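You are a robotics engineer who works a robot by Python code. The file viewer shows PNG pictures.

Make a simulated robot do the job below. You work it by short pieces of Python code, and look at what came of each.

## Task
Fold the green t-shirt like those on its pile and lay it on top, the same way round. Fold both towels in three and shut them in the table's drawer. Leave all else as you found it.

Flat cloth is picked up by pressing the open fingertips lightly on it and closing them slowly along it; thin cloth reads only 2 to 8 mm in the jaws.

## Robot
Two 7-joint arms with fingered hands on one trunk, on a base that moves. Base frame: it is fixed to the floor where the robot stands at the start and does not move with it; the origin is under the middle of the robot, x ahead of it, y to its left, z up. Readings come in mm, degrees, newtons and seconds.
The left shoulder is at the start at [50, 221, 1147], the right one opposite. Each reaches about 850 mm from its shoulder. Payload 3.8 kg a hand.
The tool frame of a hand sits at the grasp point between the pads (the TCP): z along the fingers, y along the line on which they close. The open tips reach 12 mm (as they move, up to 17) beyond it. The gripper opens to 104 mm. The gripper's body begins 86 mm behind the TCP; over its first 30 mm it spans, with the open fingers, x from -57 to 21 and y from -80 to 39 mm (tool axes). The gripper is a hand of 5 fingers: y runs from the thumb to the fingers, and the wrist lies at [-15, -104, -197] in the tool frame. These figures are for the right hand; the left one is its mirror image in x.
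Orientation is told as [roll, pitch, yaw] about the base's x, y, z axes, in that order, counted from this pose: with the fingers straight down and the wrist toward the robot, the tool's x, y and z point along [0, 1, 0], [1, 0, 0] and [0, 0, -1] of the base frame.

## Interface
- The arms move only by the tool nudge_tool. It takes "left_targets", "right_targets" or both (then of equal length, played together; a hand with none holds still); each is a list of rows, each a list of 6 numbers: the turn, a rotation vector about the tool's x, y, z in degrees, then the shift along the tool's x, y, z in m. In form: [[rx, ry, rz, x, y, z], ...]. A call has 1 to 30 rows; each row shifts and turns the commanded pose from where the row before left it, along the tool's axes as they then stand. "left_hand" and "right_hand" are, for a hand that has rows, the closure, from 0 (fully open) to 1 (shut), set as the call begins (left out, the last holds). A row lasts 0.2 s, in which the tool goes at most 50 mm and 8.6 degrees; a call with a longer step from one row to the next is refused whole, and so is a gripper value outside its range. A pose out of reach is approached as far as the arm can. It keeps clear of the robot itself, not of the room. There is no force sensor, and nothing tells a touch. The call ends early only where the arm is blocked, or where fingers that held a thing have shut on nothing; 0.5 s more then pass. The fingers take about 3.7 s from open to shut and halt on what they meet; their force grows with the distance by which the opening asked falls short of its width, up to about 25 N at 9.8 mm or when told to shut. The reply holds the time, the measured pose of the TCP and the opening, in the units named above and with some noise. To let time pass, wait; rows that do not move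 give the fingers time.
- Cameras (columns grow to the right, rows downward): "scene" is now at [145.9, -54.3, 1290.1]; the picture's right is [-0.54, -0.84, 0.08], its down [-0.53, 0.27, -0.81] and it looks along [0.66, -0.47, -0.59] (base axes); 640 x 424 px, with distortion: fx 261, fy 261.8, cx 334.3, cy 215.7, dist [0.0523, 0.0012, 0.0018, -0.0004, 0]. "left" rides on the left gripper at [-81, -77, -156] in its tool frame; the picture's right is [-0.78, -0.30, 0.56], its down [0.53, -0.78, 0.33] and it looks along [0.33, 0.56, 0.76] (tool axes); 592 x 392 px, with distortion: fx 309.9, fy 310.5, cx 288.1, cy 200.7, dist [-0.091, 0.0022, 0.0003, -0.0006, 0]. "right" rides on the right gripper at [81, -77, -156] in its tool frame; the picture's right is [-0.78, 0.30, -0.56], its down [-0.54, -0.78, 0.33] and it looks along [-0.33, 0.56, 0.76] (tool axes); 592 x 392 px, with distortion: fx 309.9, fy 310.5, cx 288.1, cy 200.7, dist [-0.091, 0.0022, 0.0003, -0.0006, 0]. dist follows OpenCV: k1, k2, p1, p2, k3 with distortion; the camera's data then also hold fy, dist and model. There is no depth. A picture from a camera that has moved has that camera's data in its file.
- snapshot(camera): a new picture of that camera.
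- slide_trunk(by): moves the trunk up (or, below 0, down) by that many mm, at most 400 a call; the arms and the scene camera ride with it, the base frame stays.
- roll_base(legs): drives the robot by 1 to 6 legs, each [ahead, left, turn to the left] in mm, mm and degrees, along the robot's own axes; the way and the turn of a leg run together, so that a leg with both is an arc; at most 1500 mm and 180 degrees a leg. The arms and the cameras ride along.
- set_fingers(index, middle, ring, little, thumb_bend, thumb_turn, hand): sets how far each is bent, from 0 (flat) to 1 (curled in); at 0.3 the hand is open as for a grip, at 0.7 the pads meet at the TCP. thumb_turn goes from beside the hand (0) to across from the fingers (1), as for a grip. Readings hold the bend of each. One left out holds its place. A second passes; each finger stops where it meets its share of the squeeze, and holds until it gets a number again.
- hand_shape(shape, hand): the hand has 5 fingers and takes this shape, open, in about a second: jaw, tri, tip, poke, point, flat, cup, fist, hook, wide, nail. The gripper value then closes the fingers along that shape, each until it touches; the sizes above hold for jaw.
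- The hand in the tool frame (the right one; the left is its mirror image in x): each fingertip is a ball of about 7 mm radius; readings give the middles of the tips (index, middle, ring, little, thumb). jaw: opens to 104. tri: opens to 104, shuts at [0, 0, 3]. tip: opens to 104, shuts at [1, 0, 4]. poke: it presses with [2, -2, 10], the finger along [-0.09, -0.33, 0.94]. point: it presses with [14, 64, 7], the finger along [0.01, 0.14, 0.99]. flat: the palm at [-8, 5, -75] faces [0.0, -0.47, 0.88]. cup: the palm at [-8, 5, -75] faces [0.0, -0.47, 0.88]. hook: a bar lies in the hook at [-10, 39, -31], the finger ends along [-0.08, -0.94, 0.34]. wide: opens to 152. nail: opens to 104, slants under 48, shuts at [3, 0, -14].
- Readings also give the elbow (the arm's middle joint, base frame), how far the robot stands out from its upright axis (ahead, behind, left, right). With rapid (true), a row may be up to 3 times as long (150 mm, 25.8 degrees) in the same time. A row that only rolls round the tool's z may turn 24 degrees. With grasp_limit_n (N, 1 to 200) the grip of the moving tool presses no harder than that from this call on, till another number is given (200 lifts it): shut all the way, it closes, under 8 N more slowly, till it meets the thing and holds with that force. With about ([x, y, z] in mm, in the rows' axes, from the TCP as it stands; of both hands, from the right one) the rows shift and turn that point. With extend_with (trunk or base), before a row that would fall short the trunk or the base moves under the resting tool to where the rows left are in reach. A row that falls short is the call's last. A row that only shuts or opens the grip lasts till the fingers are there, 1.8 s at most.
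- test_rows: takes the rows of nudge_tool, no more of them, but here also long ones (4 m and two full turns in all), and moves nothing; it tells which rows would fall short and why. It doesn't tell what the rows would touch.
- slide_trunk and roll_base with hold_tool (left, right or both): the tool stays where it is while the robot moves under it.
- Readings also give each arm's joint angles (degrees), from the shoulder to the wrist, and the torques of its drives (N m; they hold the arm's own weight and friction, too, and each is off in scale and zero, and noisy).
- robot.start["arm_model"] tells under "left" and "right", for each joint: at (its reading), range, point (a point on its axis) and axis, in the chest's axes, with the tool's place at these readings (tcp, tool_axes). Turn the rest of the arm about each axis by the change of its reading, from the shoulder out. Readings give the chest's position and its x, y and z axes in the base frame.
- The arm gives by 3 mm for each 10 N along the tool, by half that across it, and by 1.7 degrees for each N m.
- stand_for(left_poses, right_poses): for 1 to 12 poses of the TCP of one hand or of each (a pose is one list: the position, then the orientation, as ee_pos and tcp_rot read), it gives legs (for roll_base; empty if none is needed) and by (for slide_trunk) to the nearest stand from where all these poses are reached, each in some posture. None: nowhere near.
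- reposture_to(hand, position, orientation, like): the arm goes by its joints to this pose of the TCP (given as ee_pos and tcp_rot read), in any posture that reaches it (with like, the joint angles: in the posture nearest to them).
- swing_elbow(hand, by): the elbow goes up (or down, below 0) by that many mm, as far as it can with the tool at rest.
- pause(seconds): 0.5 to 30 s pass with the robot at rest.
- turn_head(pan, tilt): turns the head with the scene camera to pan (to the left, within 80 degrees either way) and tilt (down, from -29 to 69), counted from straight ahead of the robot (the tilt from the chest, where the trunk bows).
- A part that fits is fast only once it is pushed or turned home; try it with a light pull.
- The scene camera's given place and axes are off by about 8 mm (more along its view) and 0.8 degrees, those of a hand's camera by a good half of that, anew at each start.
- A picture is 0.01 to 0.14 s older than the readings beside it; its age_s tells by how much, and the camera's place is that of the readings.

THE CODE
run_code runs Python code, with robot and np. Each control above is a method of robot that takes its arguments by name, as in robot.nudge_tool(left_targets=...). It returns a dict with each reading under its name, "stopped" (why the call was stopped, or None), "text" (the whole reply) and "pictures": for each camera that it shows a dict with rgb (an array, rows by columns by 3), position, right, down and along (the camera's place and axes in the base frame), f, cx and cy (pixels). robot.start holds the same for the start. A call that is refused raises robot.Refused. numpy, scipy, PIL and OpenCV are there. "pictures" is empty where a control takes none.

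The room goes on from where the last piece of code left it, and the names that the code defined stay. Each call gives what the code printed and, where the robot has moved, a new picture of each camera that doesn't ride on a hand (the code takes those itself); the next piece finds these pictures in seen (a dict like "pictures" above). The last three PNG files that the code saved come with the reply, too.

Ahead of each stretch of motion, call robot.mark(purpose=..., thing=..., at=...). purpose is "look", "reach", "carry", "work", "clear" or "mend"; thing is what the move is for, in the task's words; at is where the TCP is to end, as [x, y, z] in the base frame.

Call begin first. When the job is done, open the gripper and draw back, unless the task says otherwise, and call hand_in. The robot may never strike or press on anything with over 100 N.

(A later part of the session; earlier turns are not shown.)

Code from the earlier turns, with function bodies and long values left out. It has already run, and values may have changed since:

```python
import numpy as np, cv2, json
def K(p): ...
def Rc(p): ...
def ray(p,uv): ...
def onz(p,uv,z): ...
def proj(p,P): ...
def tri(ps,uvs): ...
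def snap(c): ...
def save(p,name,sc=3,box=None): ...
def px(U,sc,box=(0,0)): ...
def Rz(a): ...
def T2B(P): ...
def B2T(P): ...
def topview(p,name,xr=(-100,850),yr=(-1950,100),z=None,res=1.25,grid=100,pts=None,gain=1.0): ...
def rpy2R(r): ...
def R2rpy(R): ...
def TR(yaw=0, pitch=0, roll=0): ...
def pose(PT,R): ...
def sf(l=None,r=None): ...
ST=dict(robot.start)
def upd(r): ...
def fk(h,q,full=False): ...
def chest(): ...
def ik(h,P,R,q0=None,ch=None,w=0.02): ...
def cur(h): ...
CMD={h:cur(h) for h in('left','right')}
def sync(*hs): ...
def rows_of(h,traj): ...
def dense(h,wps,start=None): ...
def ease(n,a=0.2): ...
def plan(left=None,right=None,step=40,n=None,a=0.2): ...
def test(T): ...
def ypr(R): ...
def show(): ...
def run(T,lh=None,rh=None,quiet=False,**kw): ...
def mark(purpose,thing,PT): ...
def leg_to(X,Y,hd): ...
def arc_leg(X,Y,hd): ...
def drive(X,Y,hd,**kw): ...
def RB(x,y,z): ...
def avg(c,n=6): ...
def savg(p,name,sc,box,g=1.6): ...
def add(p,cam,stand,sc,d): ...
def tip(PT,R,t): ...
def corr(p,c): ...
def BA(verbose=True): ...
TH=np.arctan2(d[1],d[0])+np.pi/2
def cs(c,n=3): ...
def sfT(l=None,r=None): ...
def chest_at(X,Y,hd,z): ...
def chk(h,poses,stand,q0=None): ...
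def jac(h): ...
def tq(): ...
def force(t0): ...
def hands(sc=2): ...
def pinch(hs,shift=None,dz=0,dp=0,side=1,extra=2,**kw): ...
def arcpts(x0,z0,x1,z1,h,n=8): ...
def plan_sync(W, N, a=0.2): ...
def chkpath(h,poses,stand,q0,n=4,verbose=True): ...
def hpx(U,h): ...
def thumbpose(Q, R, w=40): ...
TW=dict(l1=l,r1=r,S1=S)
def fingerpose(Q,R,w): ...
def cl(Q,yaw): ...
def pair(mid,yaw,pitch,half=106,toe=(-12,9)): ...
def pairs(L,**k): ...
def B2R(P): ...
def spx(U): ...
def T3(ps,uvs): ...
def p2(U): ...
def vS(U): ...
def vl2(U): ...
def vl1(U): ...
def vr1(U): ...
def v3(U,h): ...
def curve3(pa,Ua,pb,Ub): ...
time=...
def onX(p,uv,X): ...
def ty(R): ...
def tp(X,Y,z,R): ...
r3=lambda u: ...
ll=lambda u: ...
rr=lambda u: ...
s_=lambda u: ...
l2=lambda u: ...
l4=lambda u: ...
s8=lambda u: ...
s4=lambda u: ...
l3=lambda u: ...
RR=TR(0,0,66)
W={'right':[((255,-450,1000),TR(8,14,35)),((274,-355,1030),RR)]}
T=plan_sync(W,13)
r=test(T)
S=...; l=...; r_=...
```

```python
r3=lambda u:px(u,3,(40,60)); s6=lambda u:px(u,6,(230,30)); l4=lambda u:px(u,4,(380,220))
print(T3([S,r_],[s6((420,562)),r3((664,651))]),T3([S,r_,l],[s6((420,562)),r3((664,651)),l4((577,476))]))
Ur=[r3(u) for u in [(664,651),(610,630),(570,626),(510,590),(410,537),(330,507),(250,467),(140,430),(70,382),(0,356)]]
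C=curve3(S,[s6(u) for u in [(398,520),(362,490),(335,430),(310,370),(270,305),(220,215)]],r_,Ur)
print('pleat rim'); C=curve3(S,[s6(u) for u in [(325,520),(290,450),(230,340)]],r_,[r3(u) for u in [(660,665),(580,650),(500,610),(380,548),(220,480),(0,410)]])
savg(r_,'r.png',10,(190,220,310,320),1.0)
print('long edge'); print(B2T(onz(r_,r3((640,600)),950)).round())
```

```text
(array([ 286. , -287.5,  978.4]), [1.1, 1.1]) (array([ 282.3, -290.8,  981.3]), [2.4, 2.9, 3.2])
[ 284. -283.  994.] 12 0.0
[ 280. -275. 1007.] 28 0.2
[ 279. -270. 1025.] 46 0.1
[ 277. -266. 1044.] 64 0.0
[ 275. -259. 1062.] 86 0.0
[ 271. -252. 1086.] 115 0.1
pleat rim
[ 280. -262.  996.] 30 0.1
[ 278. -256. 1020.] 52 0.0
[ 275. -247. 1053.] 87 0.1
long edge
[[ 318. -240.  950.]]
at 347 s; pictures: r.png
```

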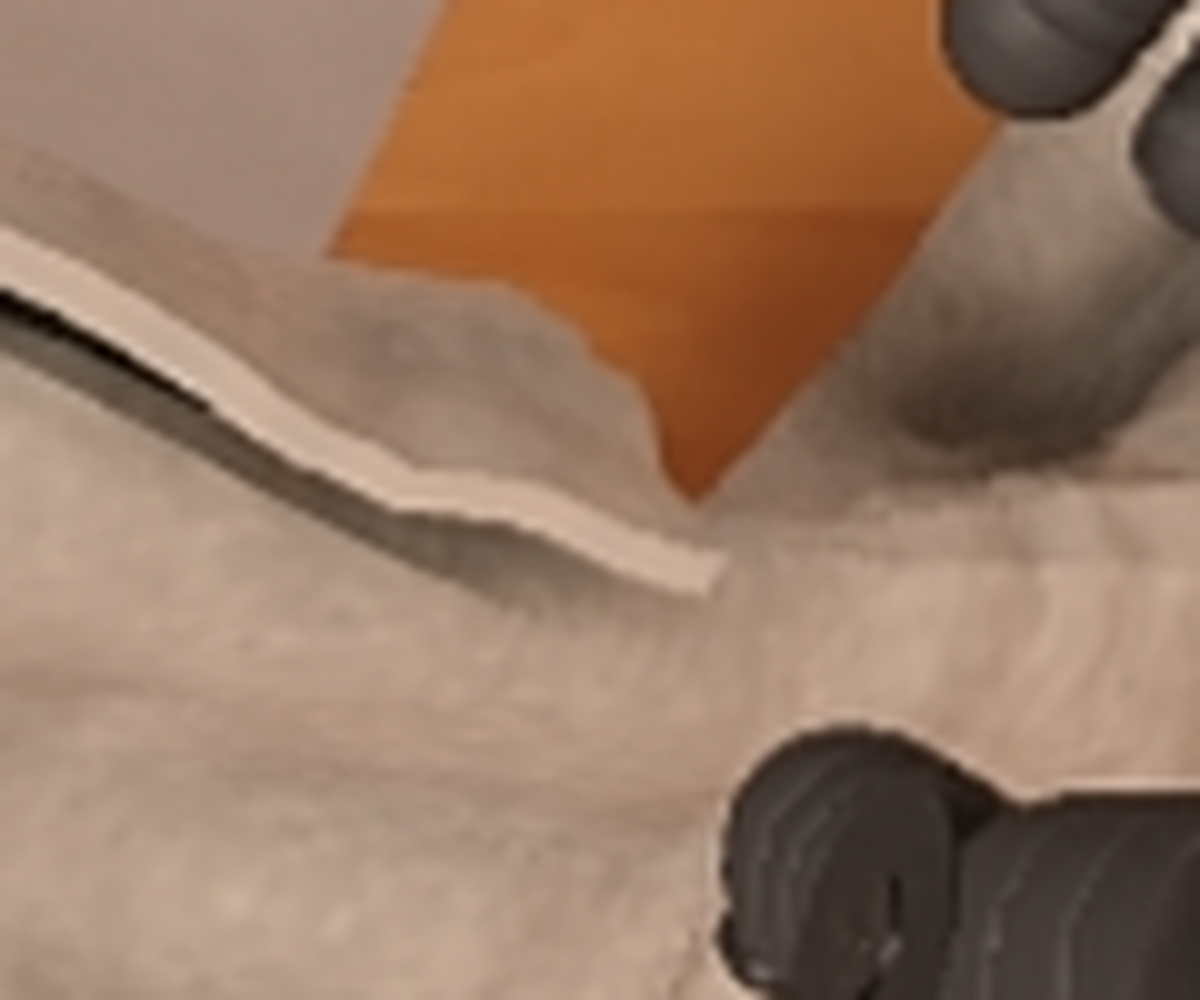

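```python
RR=TR(-26,0,66); A=Rz(-TH)@RR; print(A.round(2))
Cc=np.array([290,-275.5,992.]); Q=Cc-14*A[:,1]+3*A[:,2]
P,_=thumbpose(Q,RR,29); print(P,Q)
T=plan_sync({'right':[(P-48*A[:,2],TR(-20,0,66)),(P-25*A[:,2],RR),(P,RR)]},9); r=test(T)
if 'every row' in r['text']:
    run(T,rh=0.72); r_=cs('right',6); savg(r_,'r.png',7,(190,180,370,330),1.2); S=cs('scene',6); savg(S,'s.png',12,(255,70,365,165),1.5); l=cs('left',6); savg(l,'l.png',7,(420,250,592,392),1.1)
```

```text
[[ 0.2  0.9  0.4]
 [ 0.4 -0.4  0.8]
 [ 0.9  0.  -0.4]]
[ 297.2 -279.   992. ] [ 278.6 -266.9  990.8]
every row is in reach
right fingertips at the last pose, as now bent (base frame): [[977.0, -365.0, 996.0], [972.0, -370.0, 980.0], [966.0, -378.0, 966.0], [954.0, -391.0, 959.0], [935.0, -328.0, 991.0]]
left T [ 240.8 -199.4 1215. ] ypr [-0.  33.9 -0.1] err [0.8 0.6 0. ] w 0.0 q [-34. 120.  68. 131.  53. -68.  81.] elb [-109.  106. 1299.]
right T [ 296.9 -278.2  992.3] ypr [-25.7  -0.2  65.9] err [-0.3  0.9  0.3] w 28.9 q [ 52.  28. -63. 109.   1. -53. 130.] elb [ -25. -689.  998.]
t 349.0 base T [-268.  -350.8] -0.1 chest [-268.  -353.1 1181. ] bow 6.3 [-253.0, 203.0] None
at 350 s; pictures: scene, r.png, s.png, l.png
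```

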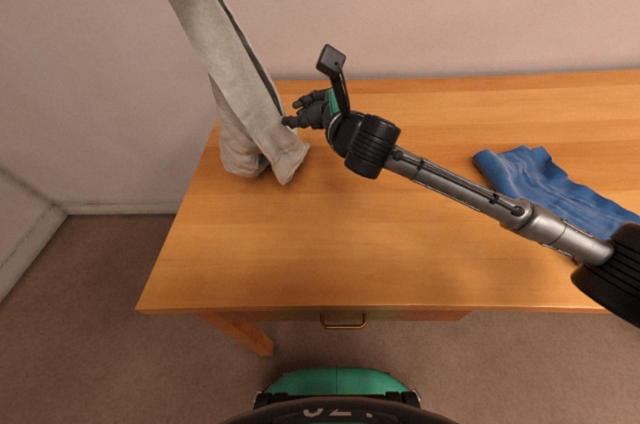

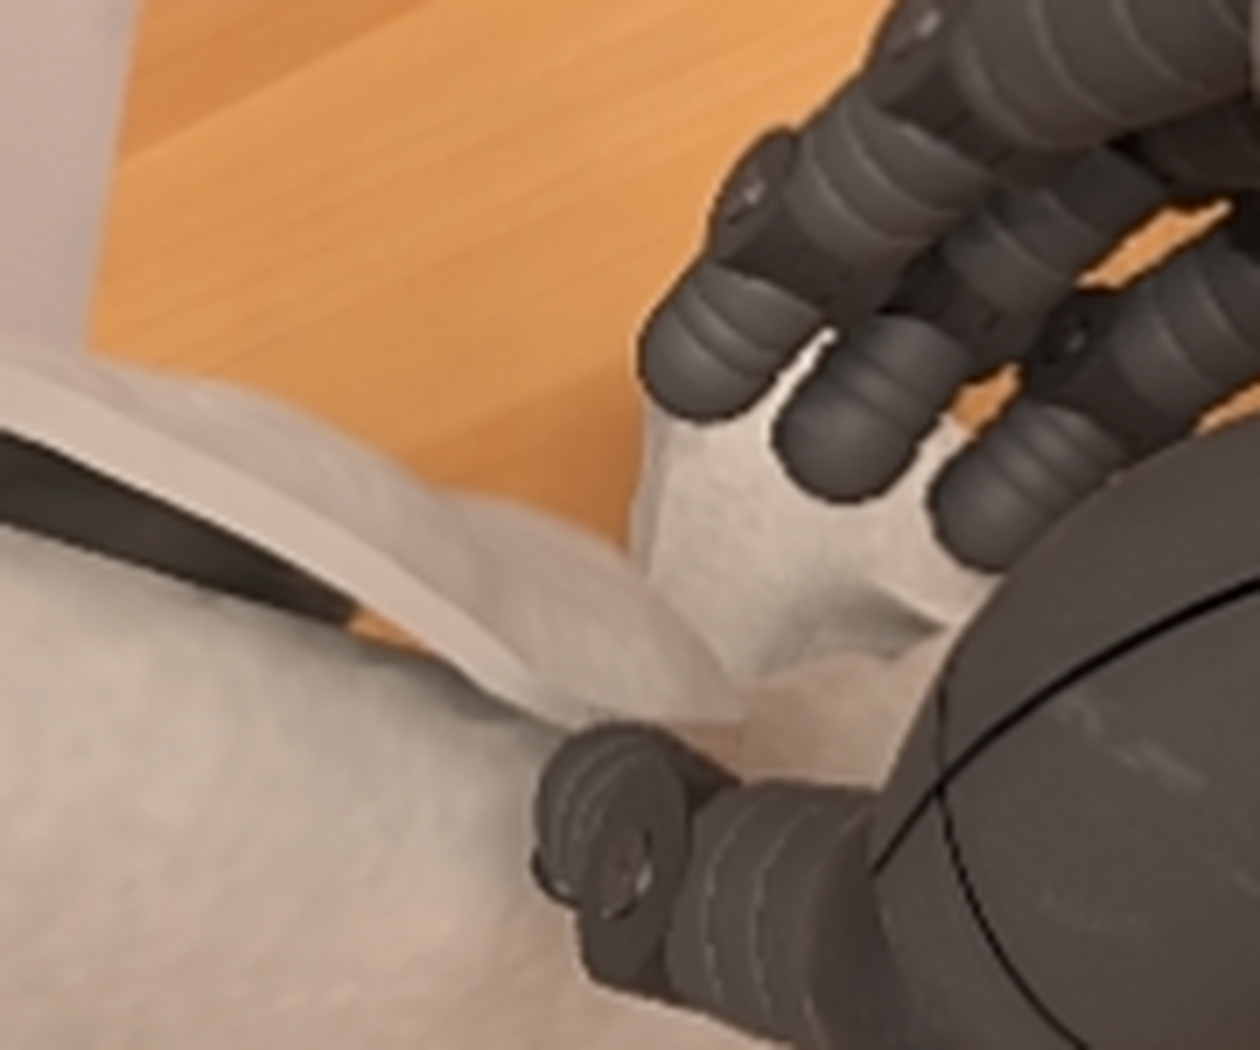

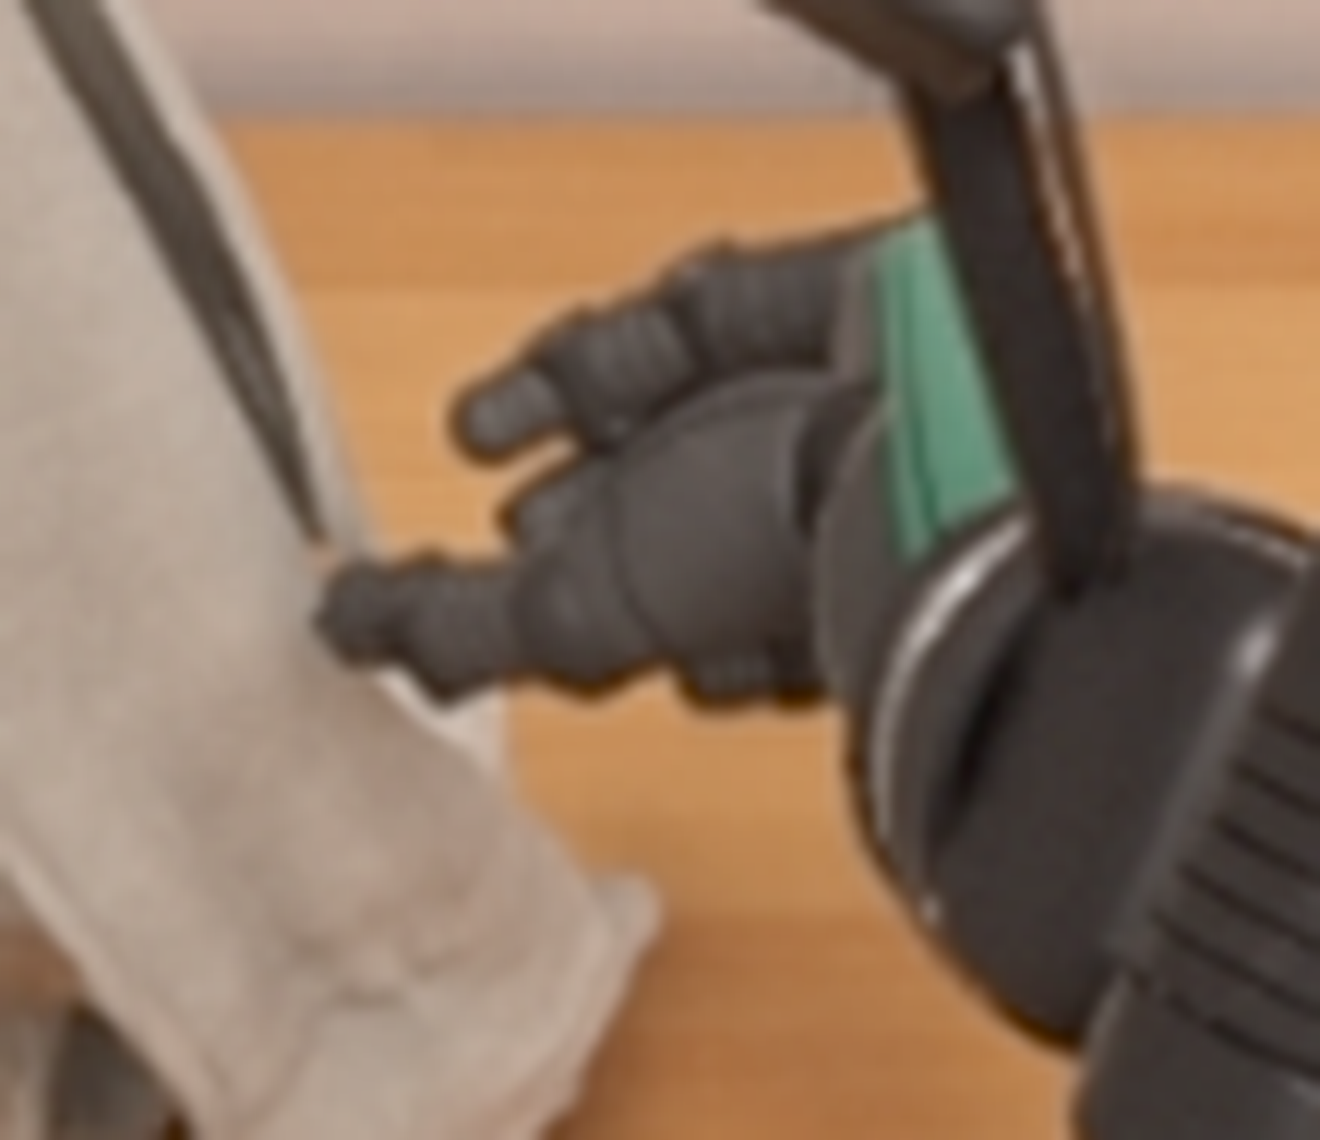

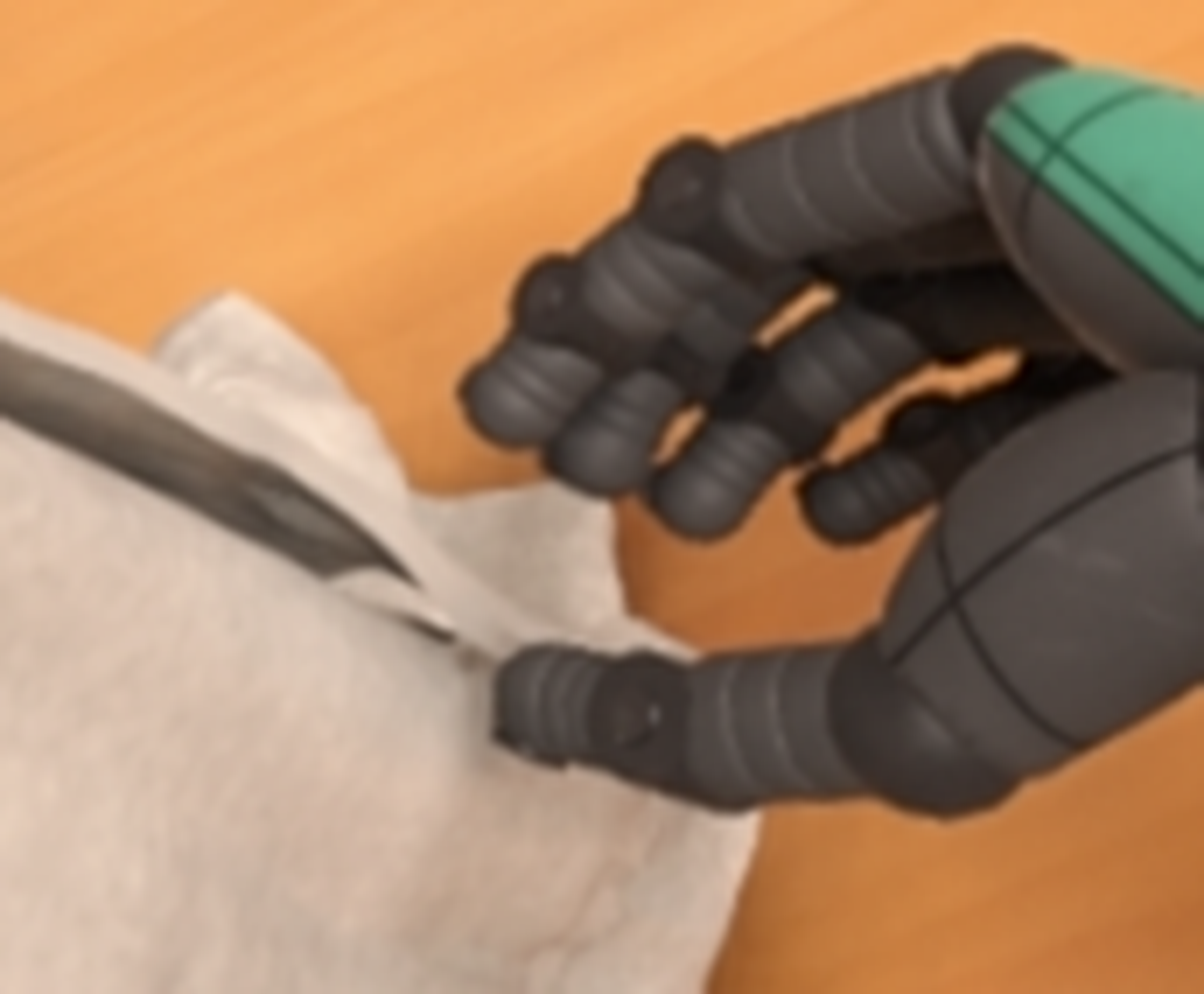

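```python
P0,RR=CMD['right']
mark('mend','white towel',P0-10*A[:,1])
T=plan_sync({'right':[(P0-22*A[:,2]-4*A[:,1],RR),(P0-26*A[:,2]-13*A[:,1],RR)]},4)
run(T); time.sleep(1); r_=cs('right',6); savg(r_,'r.png',7,(190,180,370,330),1.2); S=cs('scene',6); savg(S,'s.png',12,(255,70,365,165),1.5); l=cs('left',6); savg(l,'l.png',7,(420,250,592,392),1.1)
```

```text
left T [ 240.9 -199.4 1215.1] ypr [-0.  33.9 -0.1] err [0.9 0.6 0.1] w 0.0 q [-34. 120.  68. 131.  52. -68.  81.] elb [-109.  106. 1299.]
right T [ 275.1 -294.9 1003.2] ypr [-25.8  -0.2  65.9] err [-0.  -0.2  0.6] w 28.9 q [ 51.  33. -62. 116.   2. -56. 131.] elb [ -35. -709. 1002.]
t 351.4 base T [-268.  -350.8] -0.1 chest [-268.3 -353.2 1181.3] bow 6.3 [-253.0, 203.0] None
at 352 s; pictures: scene, r.png, s.png, l.png
```

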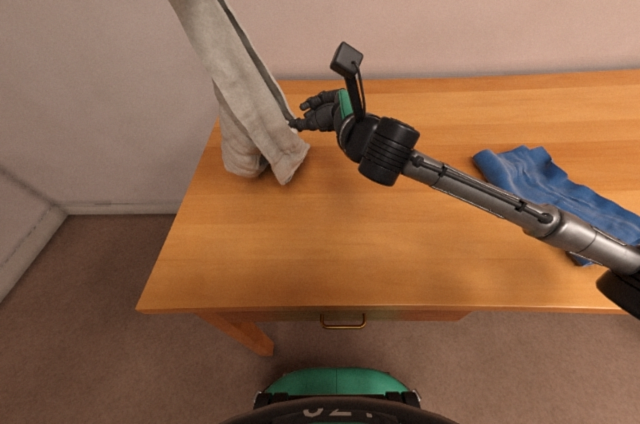

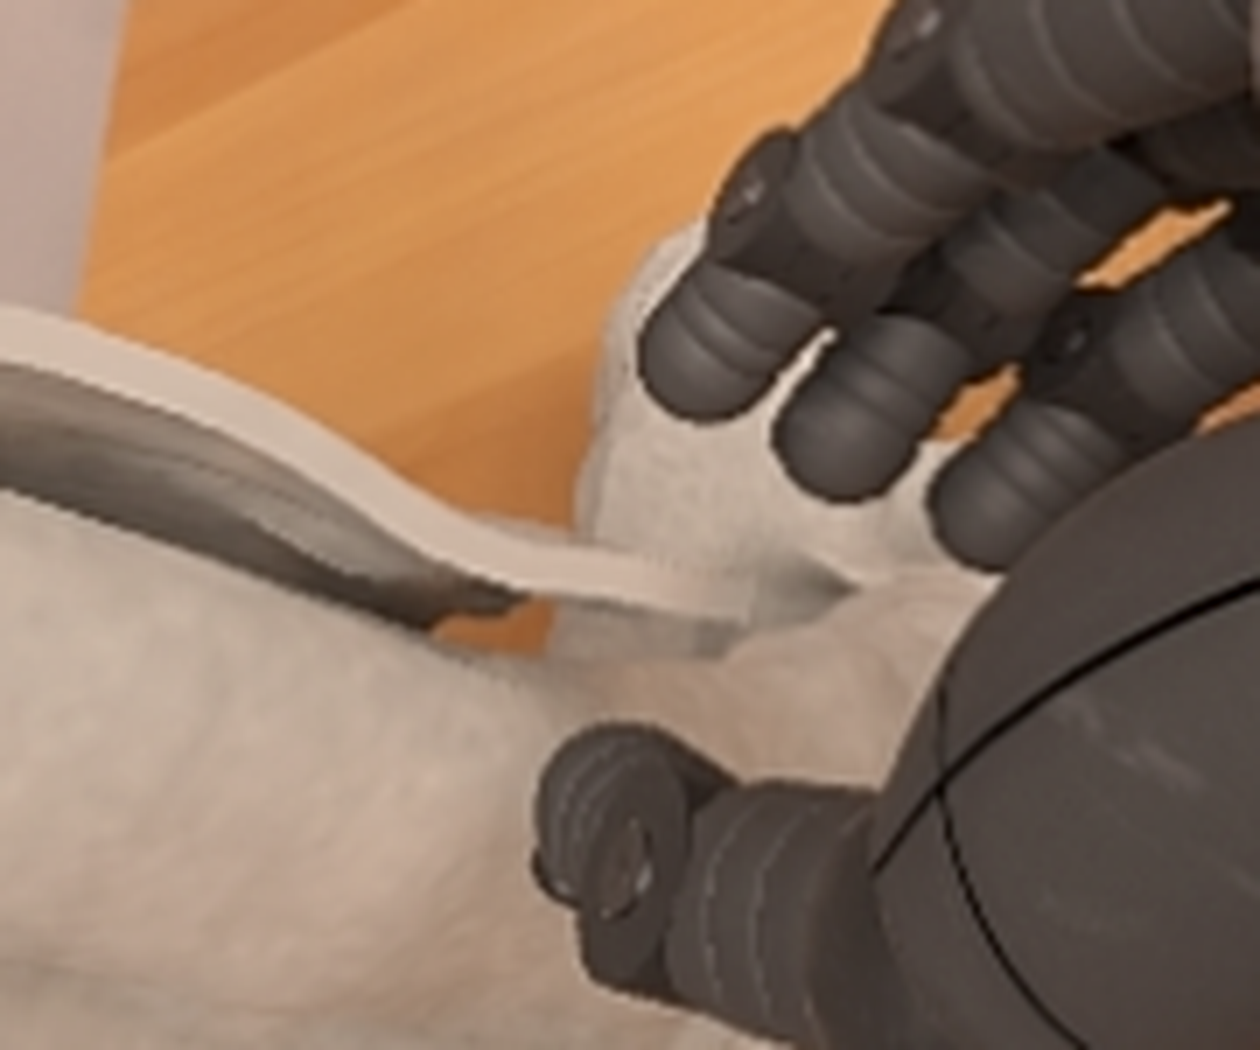

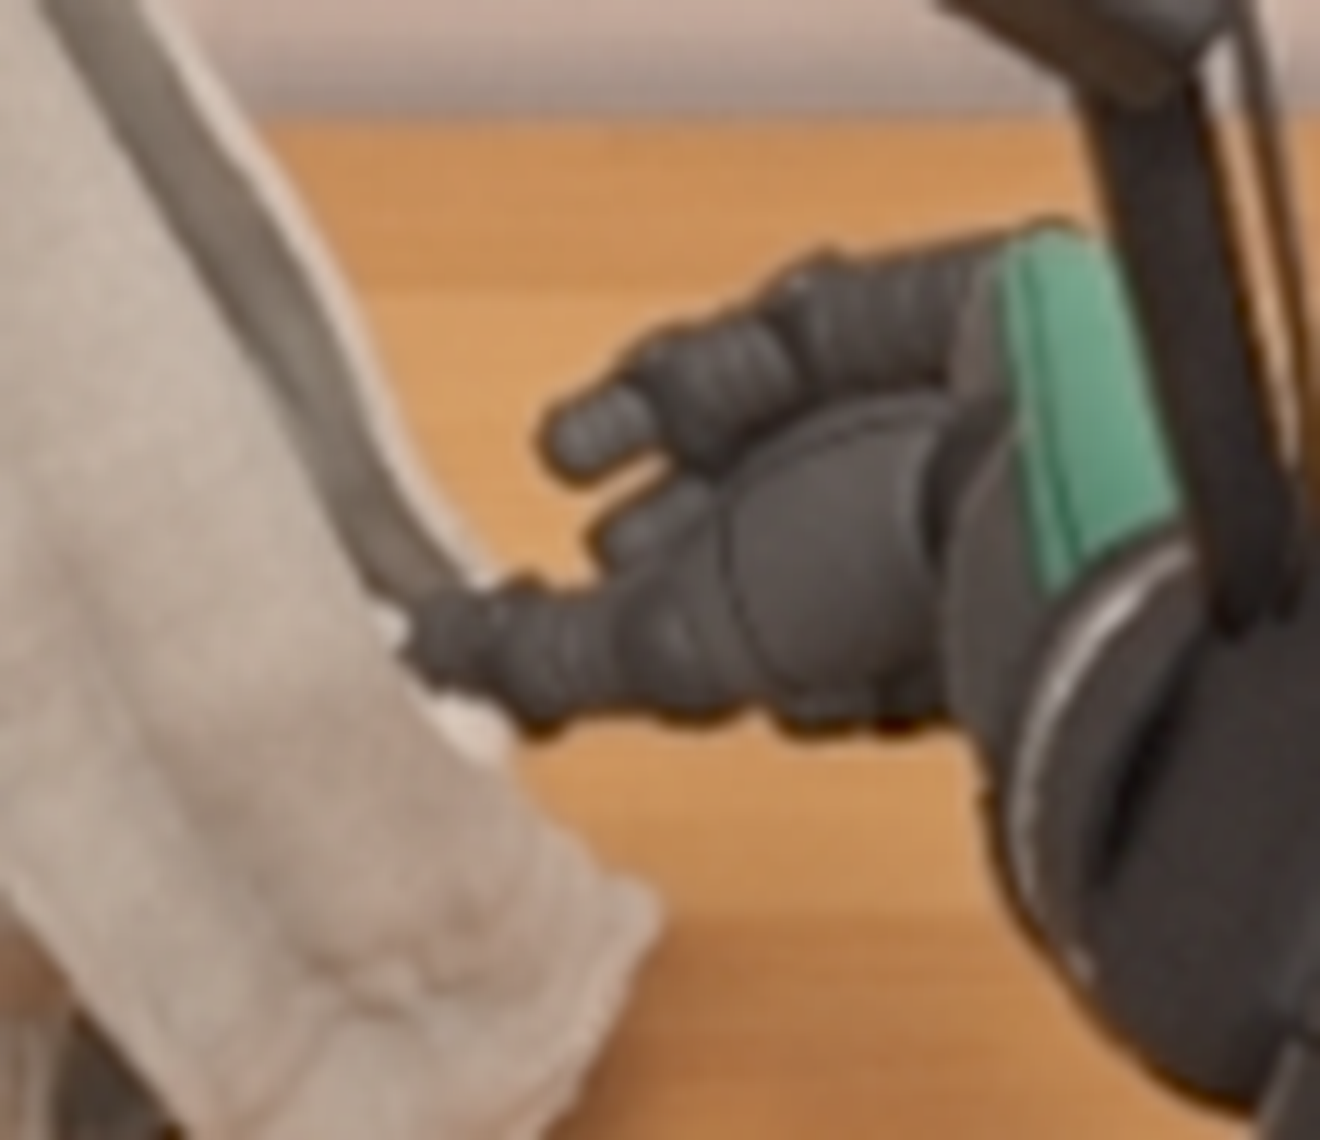

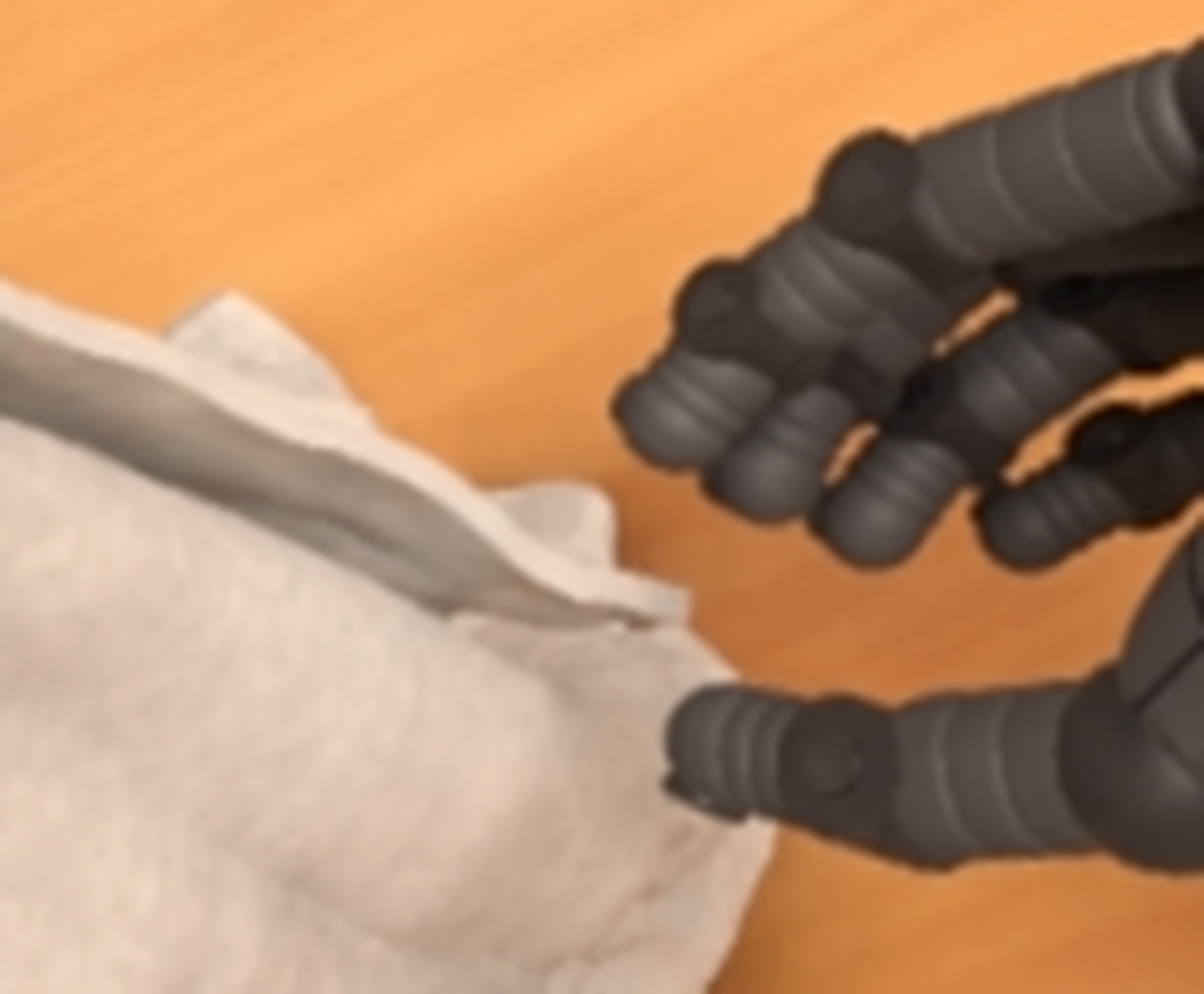

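```python
r7=lambda u:px(u,7,(190,180)); l7=lambda u:px(u,7,(420,250)); s12=lambda u:px(u,12,(255,70))
Pc,Rn=cur('right'); An=Rz(-TH)@Rn
tool=lambda X:((np.array(X)-Pc)@An).round(1)
for n,a,b in (('tip',(748,608),(688,608)),('index',(700,362),(670,413)),('middle',(843,437),(765,468)),('ring',(990,510),(868,515)),('kink',(510,570),(560,578))):
    P,e=T3([r_,l],[r7(a),l7(b)]); print(n,P.round(),tool(P),e)
print(ST['right_fingertips'])
print(tool(np.array([286,-287.5,978.4])),tool(np.array([284,-283,994])),tool(np.array([280,-275,1007])),tool(np.array([280,-262,996])))
```

```text
tip [ 283. -290.  987.] [-12.    4.8  14. ] [1.0, 1.0]
index [ 291. -300. 1013.] [ 9.9 16.3 -2.2] [0.3, 0.3]
middle [ 287. -307. 1000.] [-5.4 16.1 -4.1] [0.3, 0.3]
ring [ 282. -316.  988.] [-20.4  15.6  -8. ] [0.5, 0.5]
kink [ 279. -277. 1009.] [12.8 -3.8 13.5] [0.4, 0.4]
[[5.8, 22.2, 4.0], [-11.0, 21.5, 4.4], [-28.2, 22.3, 0.8], [-42.3, 23.7, -12.3], [0.7, -22.3, 2.8]]
[-18.    6.7  20.5] [-2.4  2.9 17. ] [11.6 -4.2 16.7] [ 6.4 -9.9 31.9]
at 352 s; pictures: none, as the robot has not moved
```

```python
P0,RR=CMD['right']; Pn=P0+28*A[:,2]+6*A[:,1]-4*A[:,0]
mark('reach','white towel',Pn)
run(plan_sync({'right':[(Pn,RR)]},4),quiet=True)
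r_=cs('right',4); savg(r_,'r0.png',7,(190,180,370,330),1.2); l=cs('left',4); savg(l,'l0.png',7,(420,250,592,392),1.1)
```

```text
at 353 s; pictures: scene, r0.png, l0.png
```

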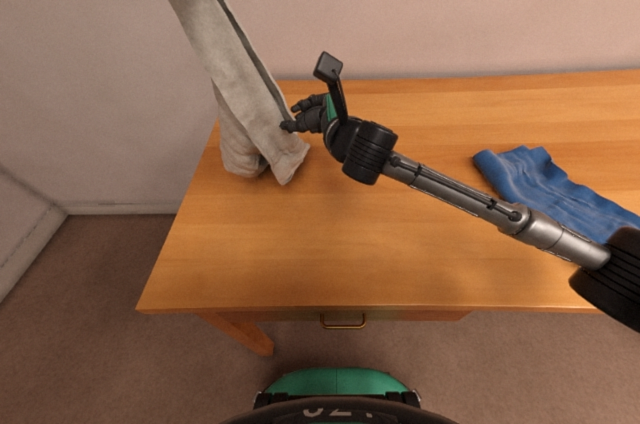

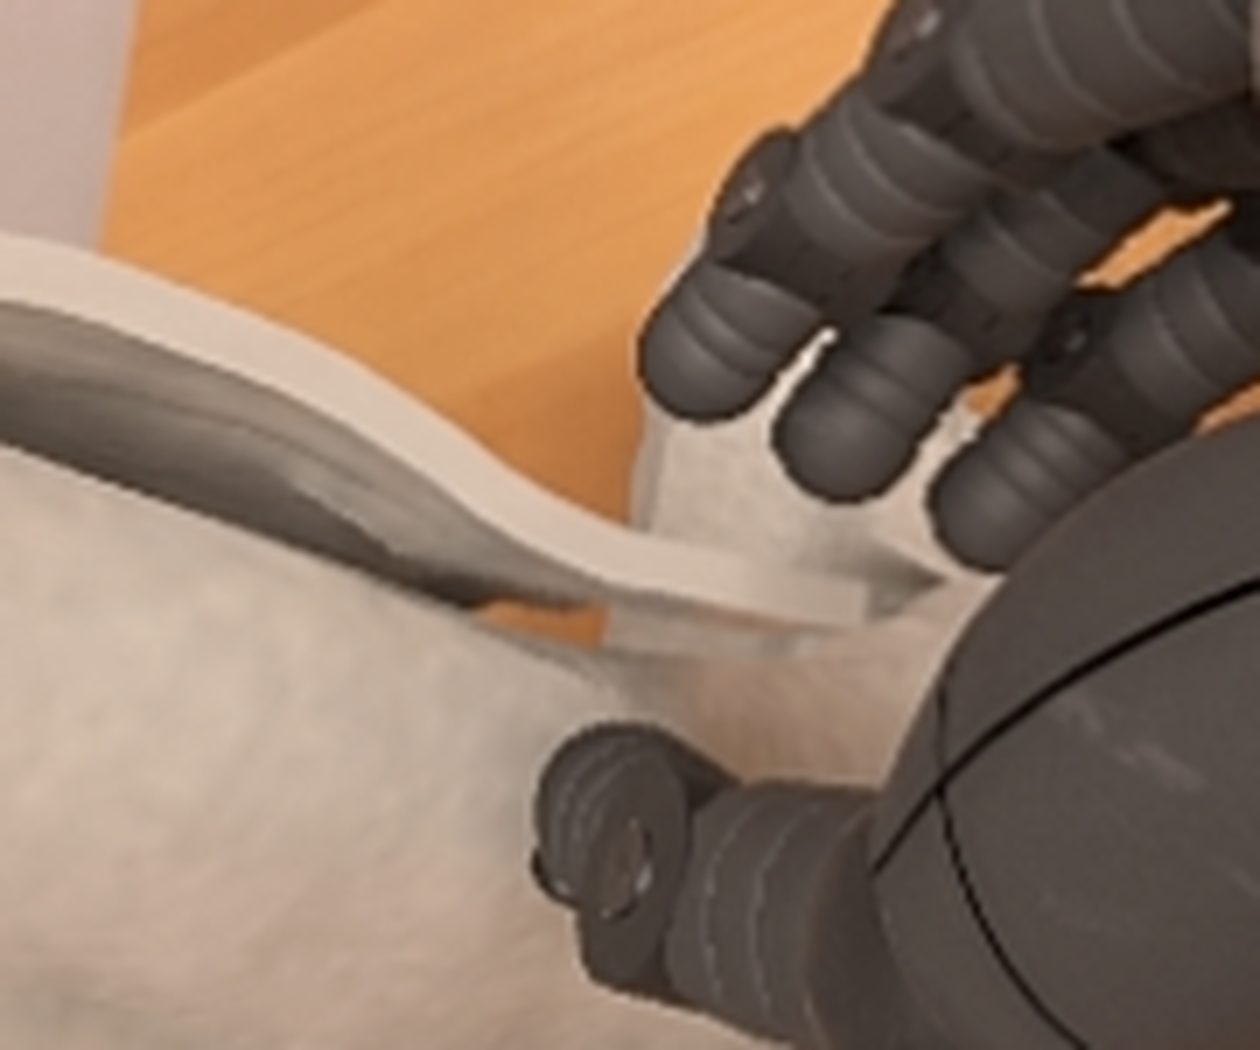

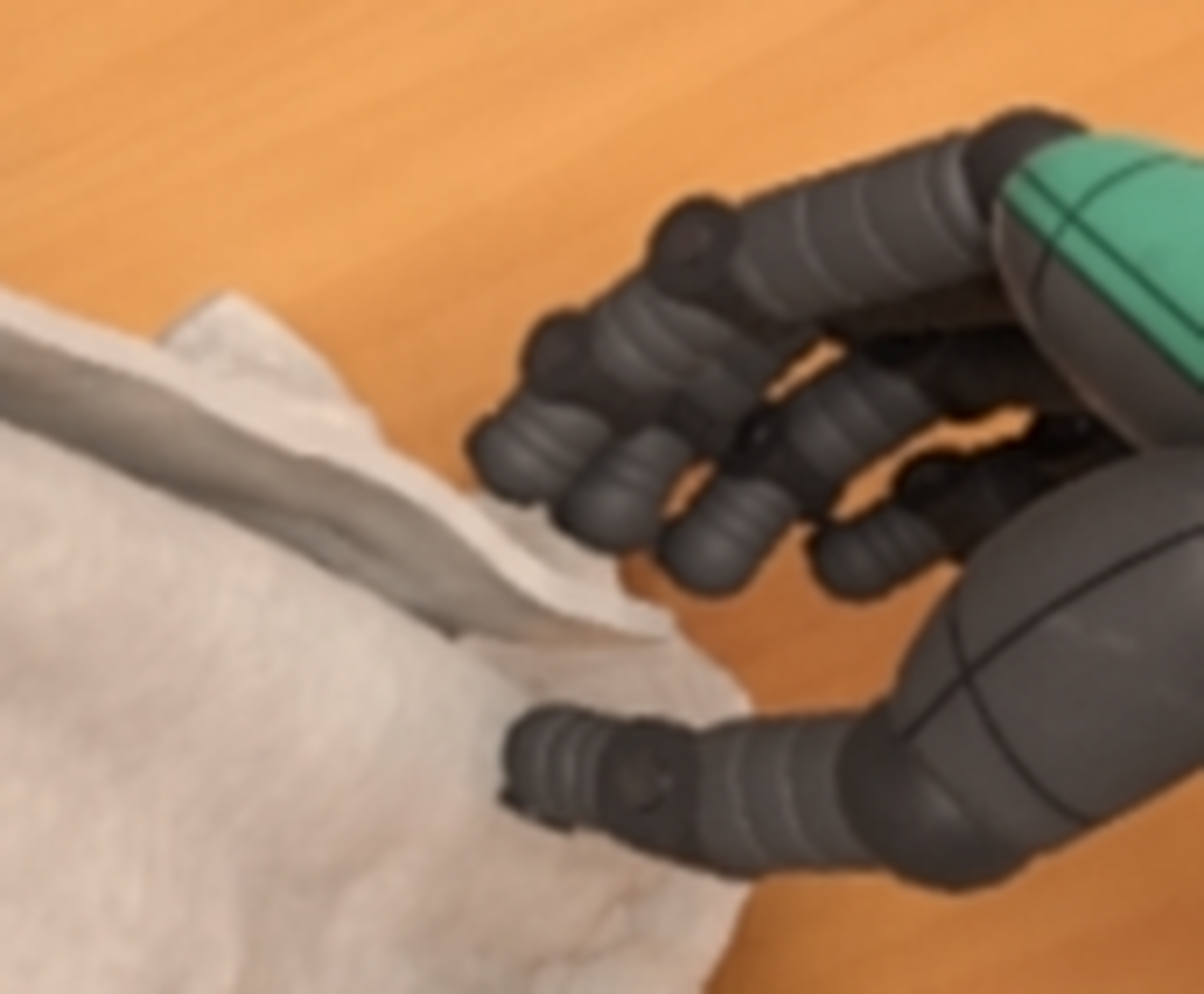

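```python
import inspect
show()
```

```text
left T [ 241.1 -199.3 1215. ] ypr [-0.  33.9 -0.1] err [1.1 0.7 0. ] w 0.0 q [-34. 120.  68. 131.  52. -68.  81.] elb [-109.  106. 1299.]
right T [ 291.1 -274.9  987.9] ypr [-25.7  -0.2  65.9] err [0.1 0.9 0.4] w 28.9 q [ 51.  28. -63. 110.   0. -54. 130.] elb [ -28. -687.  995.]
t 352.7 base T [-268.  -350.8] -0.1 chest [-268.  -353.  1181.2] bow 6.3 [-253.0, 203.0] None
at 353 s; pictures: none, as the robot has not moved
```

```python
P,R=CMD['right']
mark('reach','white towel',P)
r=run({'right':[(P,R)]*8},rh=1)
print({k:ST[k] for k in ST if 'tip' in k})
l,rr=hands()
savg(rr,'r.png',3,(150,100,450,392),1.3)
```

```text
left T [ 241.  -199.5 1215. ] ypr [-0.  33.9 -0.1] err [1.  0.5 0. ] w 0.0 q [-34. 120.  68. 131.  52. -68.  81.] elb [-109.  106. 1299.]
right T [ 291.1 -275.2  987.7] ypr [-25.7  -0.2  65.9] err [0.1 0.6 0.2] w 0.0 q [ 51.  28. -63. 110.   0. -54. 130.] elb [ -29. -688.  995.]
t 356.6 base T [-268.  -350.8] -0.1 chest [-268.1 -353.1 1181.3] bow 6.3 [-253.0, 203.0] None
{'left_fingertips': [[-7.5, 5.6, 5.0], [11.6, 1.3, 3.7], [28.3, -0.6, 0.1], [42.6, 1.5, -12.7], [-0.6, -6.3, 2.7]], 'right_fingertips': [[6.4, 3.0, 3.9], [-10.0, 6.1, 4.6], [-28.3, -0.2, 0.9], [-43.3, 2.2, -11.1], [-0.3, -9.3, 4.6]]}
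at 357 s; pictures: scene, h.png, r.png
```

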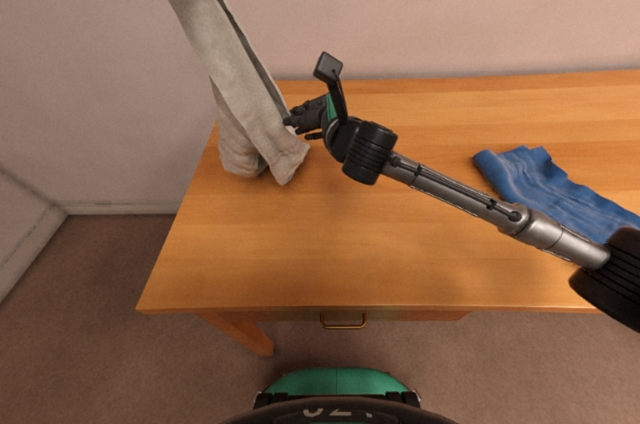

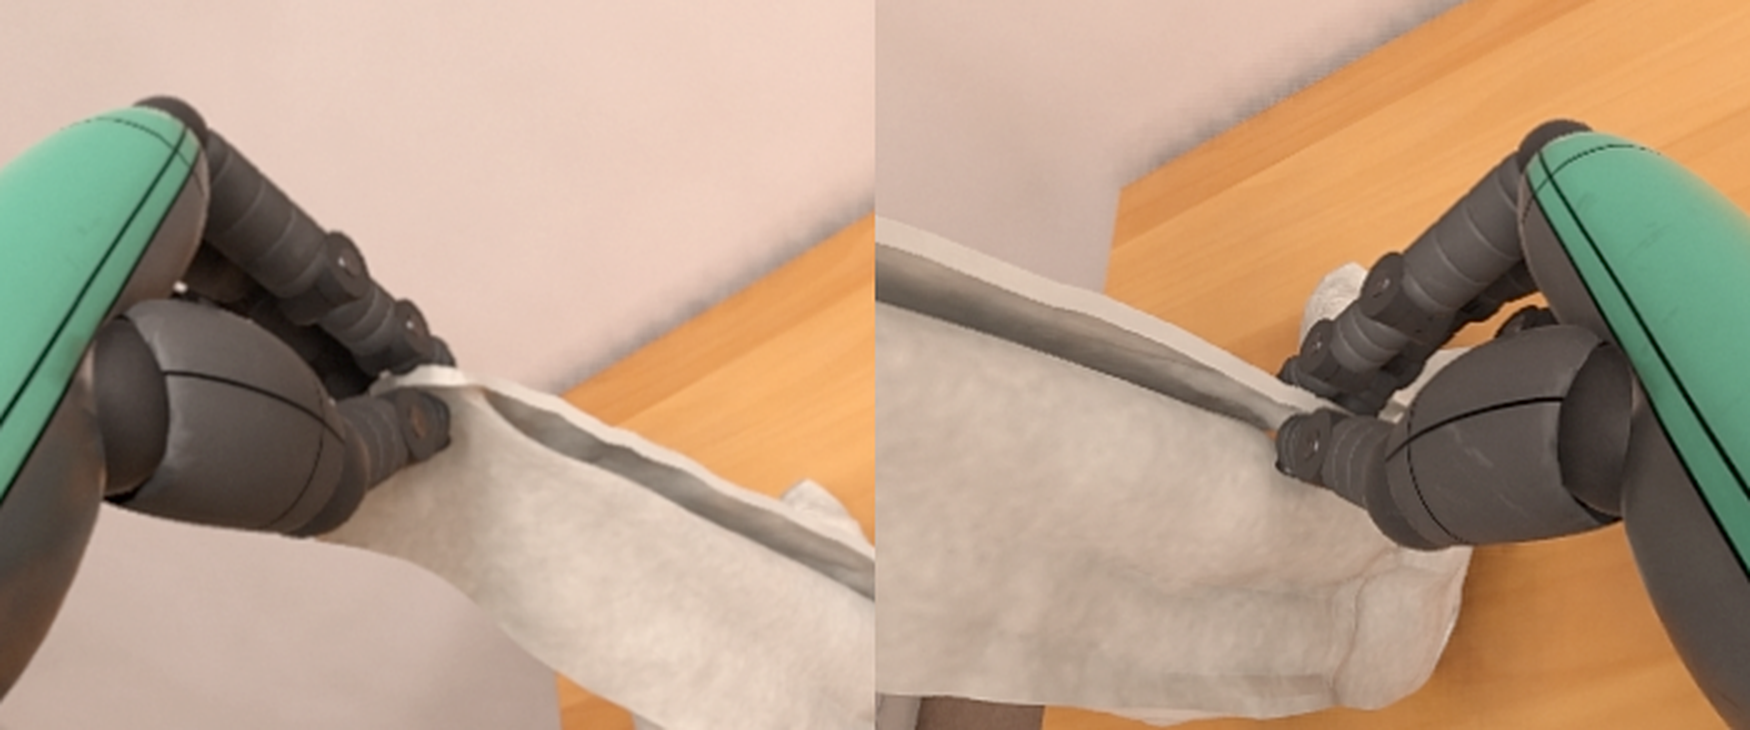

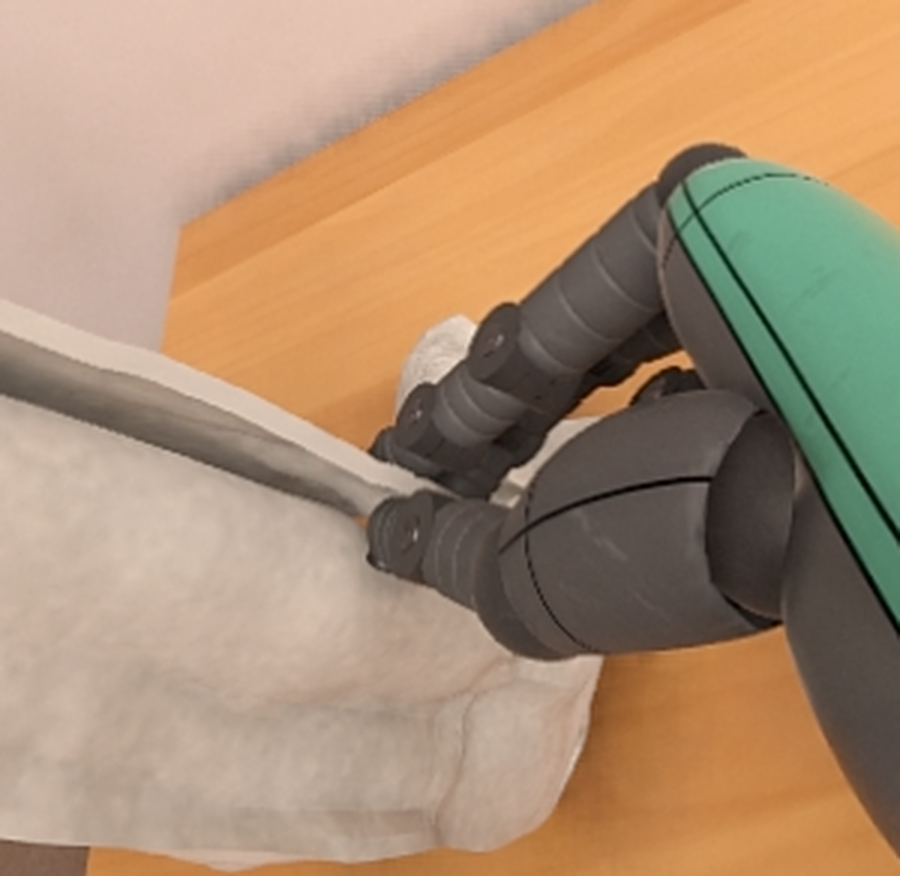

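```python
qL=ST['left_joint angles']; qR=ST['right_joint angles']
Yc=-350
qL1=chkpath('left',[(CMD['left'][0],CMD['left'][1]),((160,Yc+127,1200),TR(-5,20))],(-268,-351,0,1181),qL)
qR1=chkpath('right',[(CMD['right'][0],CMD['right'][1]),((230,-430,1080),TR(-10,10,35)),((160,Yc-127,1200),TR(5,20))],(-268,-351,0,1181),qR)
for h,s,q in(('left',1,qL1),('right',-1,qR1)):
    Y=Yc+s*127
    chkpath(h,[((-30,Y,1200),TR(-5*s,20)),((60,Y,1060),TR(-5*s,25)),((250,Y,950),TR(-5*s,30)),((380,Y,930),TR(-5*s,35)),((280,Y,950),TR(-5*s,35)),((185,Y,835),TR(-5*s,40)),((100,Y,900),TR(-5*s,40)),((-15,Y,800),TR(-5*s,35)),((150,Y,960),TR(-5*s,20)),((310,Y,840),TR(-5*s,-15))],(-458,-351,0,1181),q)
```

```text
left [ 240. -200. 1215.] [-0. 34.  0.] q [-34. 120.  68. 132.  53. -69.  81.] e 0.0 0.0 elb [-105.  108. 1300.]
left [ 160. -223. 1200.] [-5. 20.  0.] q [-29. 119.  74. 136.  76. -74.  74.] e 0.0 0.0 elb [-121.  111. 1307.]
right [ 291.  -275.8  987.5] [-26.  -0.  66.] q [ 51.  28. -63. 111.  -1. -54. 131.] e 0.0 0.0 elb [ -28. -688.  993.]
right [ 230. -430. 1080.] [-10.  10.  35.] q [ 71.  59. -56. 131.  47. -66.  90.] e 0.0 0.0 elb [ -65. -811. 1119.]
right [ 160. -477. 1200.] [ 5. 20. -0.] q [ 97.  55. -52. 136.  63. -98.  65.] e 0.0 0.0 elb [ -37. -797. 1197.]
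left [ -30. -223. 1200.] [-5. 20.  0.] q [-29. 119.  74. 136.  76. -74.  74.] e 0.0 0.0 elb [-311.  111. 1307.]
left [  60. -223. 1060.] [-5. 25.  0.] q [-50. 124.  60. 132.  37. -62.  91.] e 0.0 0.0 elb [-253.   99. 1264.]
left [ 250. -223.  950.] [-5. 30. -0.] q [-63. 144.  46.  93.  14. -34. 113.] e 31.8 3.1 elb [-175.   25. 1245.]
left [ 380. -223.  930.] [-5. 35. -0.] q [-63. 144.  44.  82.   1. -23. 125.] e 133.7 6.0 elb [-175.   25. 1244.]
left [ 280. -223.  950.] [-5. 35. -0.] q [-63. 144.  45.  91.   4. -33. 121.] e 51.5 4.4 elb [-175.   25. 1244.]
left [ 185. -223.  835.] [-5. 40. -0.] q [-63. 144.  30. 105. -15. -47. 142.] e 67.6 8.8 elb [-177.   30. 1239.]
left [ 100. -223.  900.] [-5. 40. -0.] q [-63. 144.  32. 120. -11. -68. 136.] e 9.0 1.8 elb [-176.   29. 1239.]
left [ -15. -223.  800.] [-5. 35. -0.] q [-63. 144.  18. 131. -18. -71. 143.] e 43.8 8.9 elb [-179.   34. 1235.]
left [ 150. -223.  960.] [-5. 20.  0.] q [-54. 144.  42. 108.  32. -43. 105.] e 0.0 0.0 elb [-189.   26. 1282.]
left [ 310. -223.  840.] [ -5. -15.  -0.] q [-63. 144.  44.  82.  87. -25.  50.] e 147.5 18.7 elb [-175.   25. 1244.]
right [ -30. -477. 1200.] [ 5. 20. -0.] q [ 97.  55. -52. 136.  63. -98.  65.] e 0.0 0.0 elb [-227. -796. 1197.]
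right [  60. -477. 1060.] [ 5. 25. -0.] q [ 79.  58. -68. 132.  30. -76.  69.] e 0.0 0.0 elb [-242. -805. 1132.]
right [ 250. -477.  950.] [ 5. 30.  0.] q [ 73.  37. -75.  86.  13. -46.  67.] e 0.0 0.0 elb [-183. -727. 1084.]
right [ 380. -477.  930.] [ 5. 35.  0.] q [ 80.   7. -77.  24.  17. -14.  60.] e 0.2 0.0 elb [-132. -577. 1100.]
right [ 280. -477.  950.] [ 5. 35.  0.] q [ 71.  33. -72.  79.   5. -40.  70.] e 0.0 0.0 elb [-178. -709. 1072.]
right [ 185. -477.  835.] [ 5. 40. -0.] q [ 49.  39. -71.  91. -30. -43.  94.] e 0.0 0.0 elb [-244. -736. 1003.]
right [ 100. -477.  900.] [ 5. 40. -0.] q [ 47.  52. -70. 118. -23. -57.  88.] e 0.0 0.0 elb [-278. -786. 1030.]
right [ -15. -477.  800.] [ 5. 35.  0.] q [ 32.  56. -78. 123. -41. -63.  98.] e 0.0 0.0 elb [-329. -798. 1010.]
right [ 150. -477.  960.] [ 5. 20. -0.] q [ 66.  46. -65. 108.  24. -64.  60.] e 0.0 0.0 elb [-217. -763. 1075.]
right [ 310. -477.  840.] [  5. -15.   0.] q [ 82.  -1. -61.  11.  54. -52.   8.] e 39.9 8.2 elb [-129. -540. 1120.]
at 357 s; pictures: none, as the robot has not moved
```

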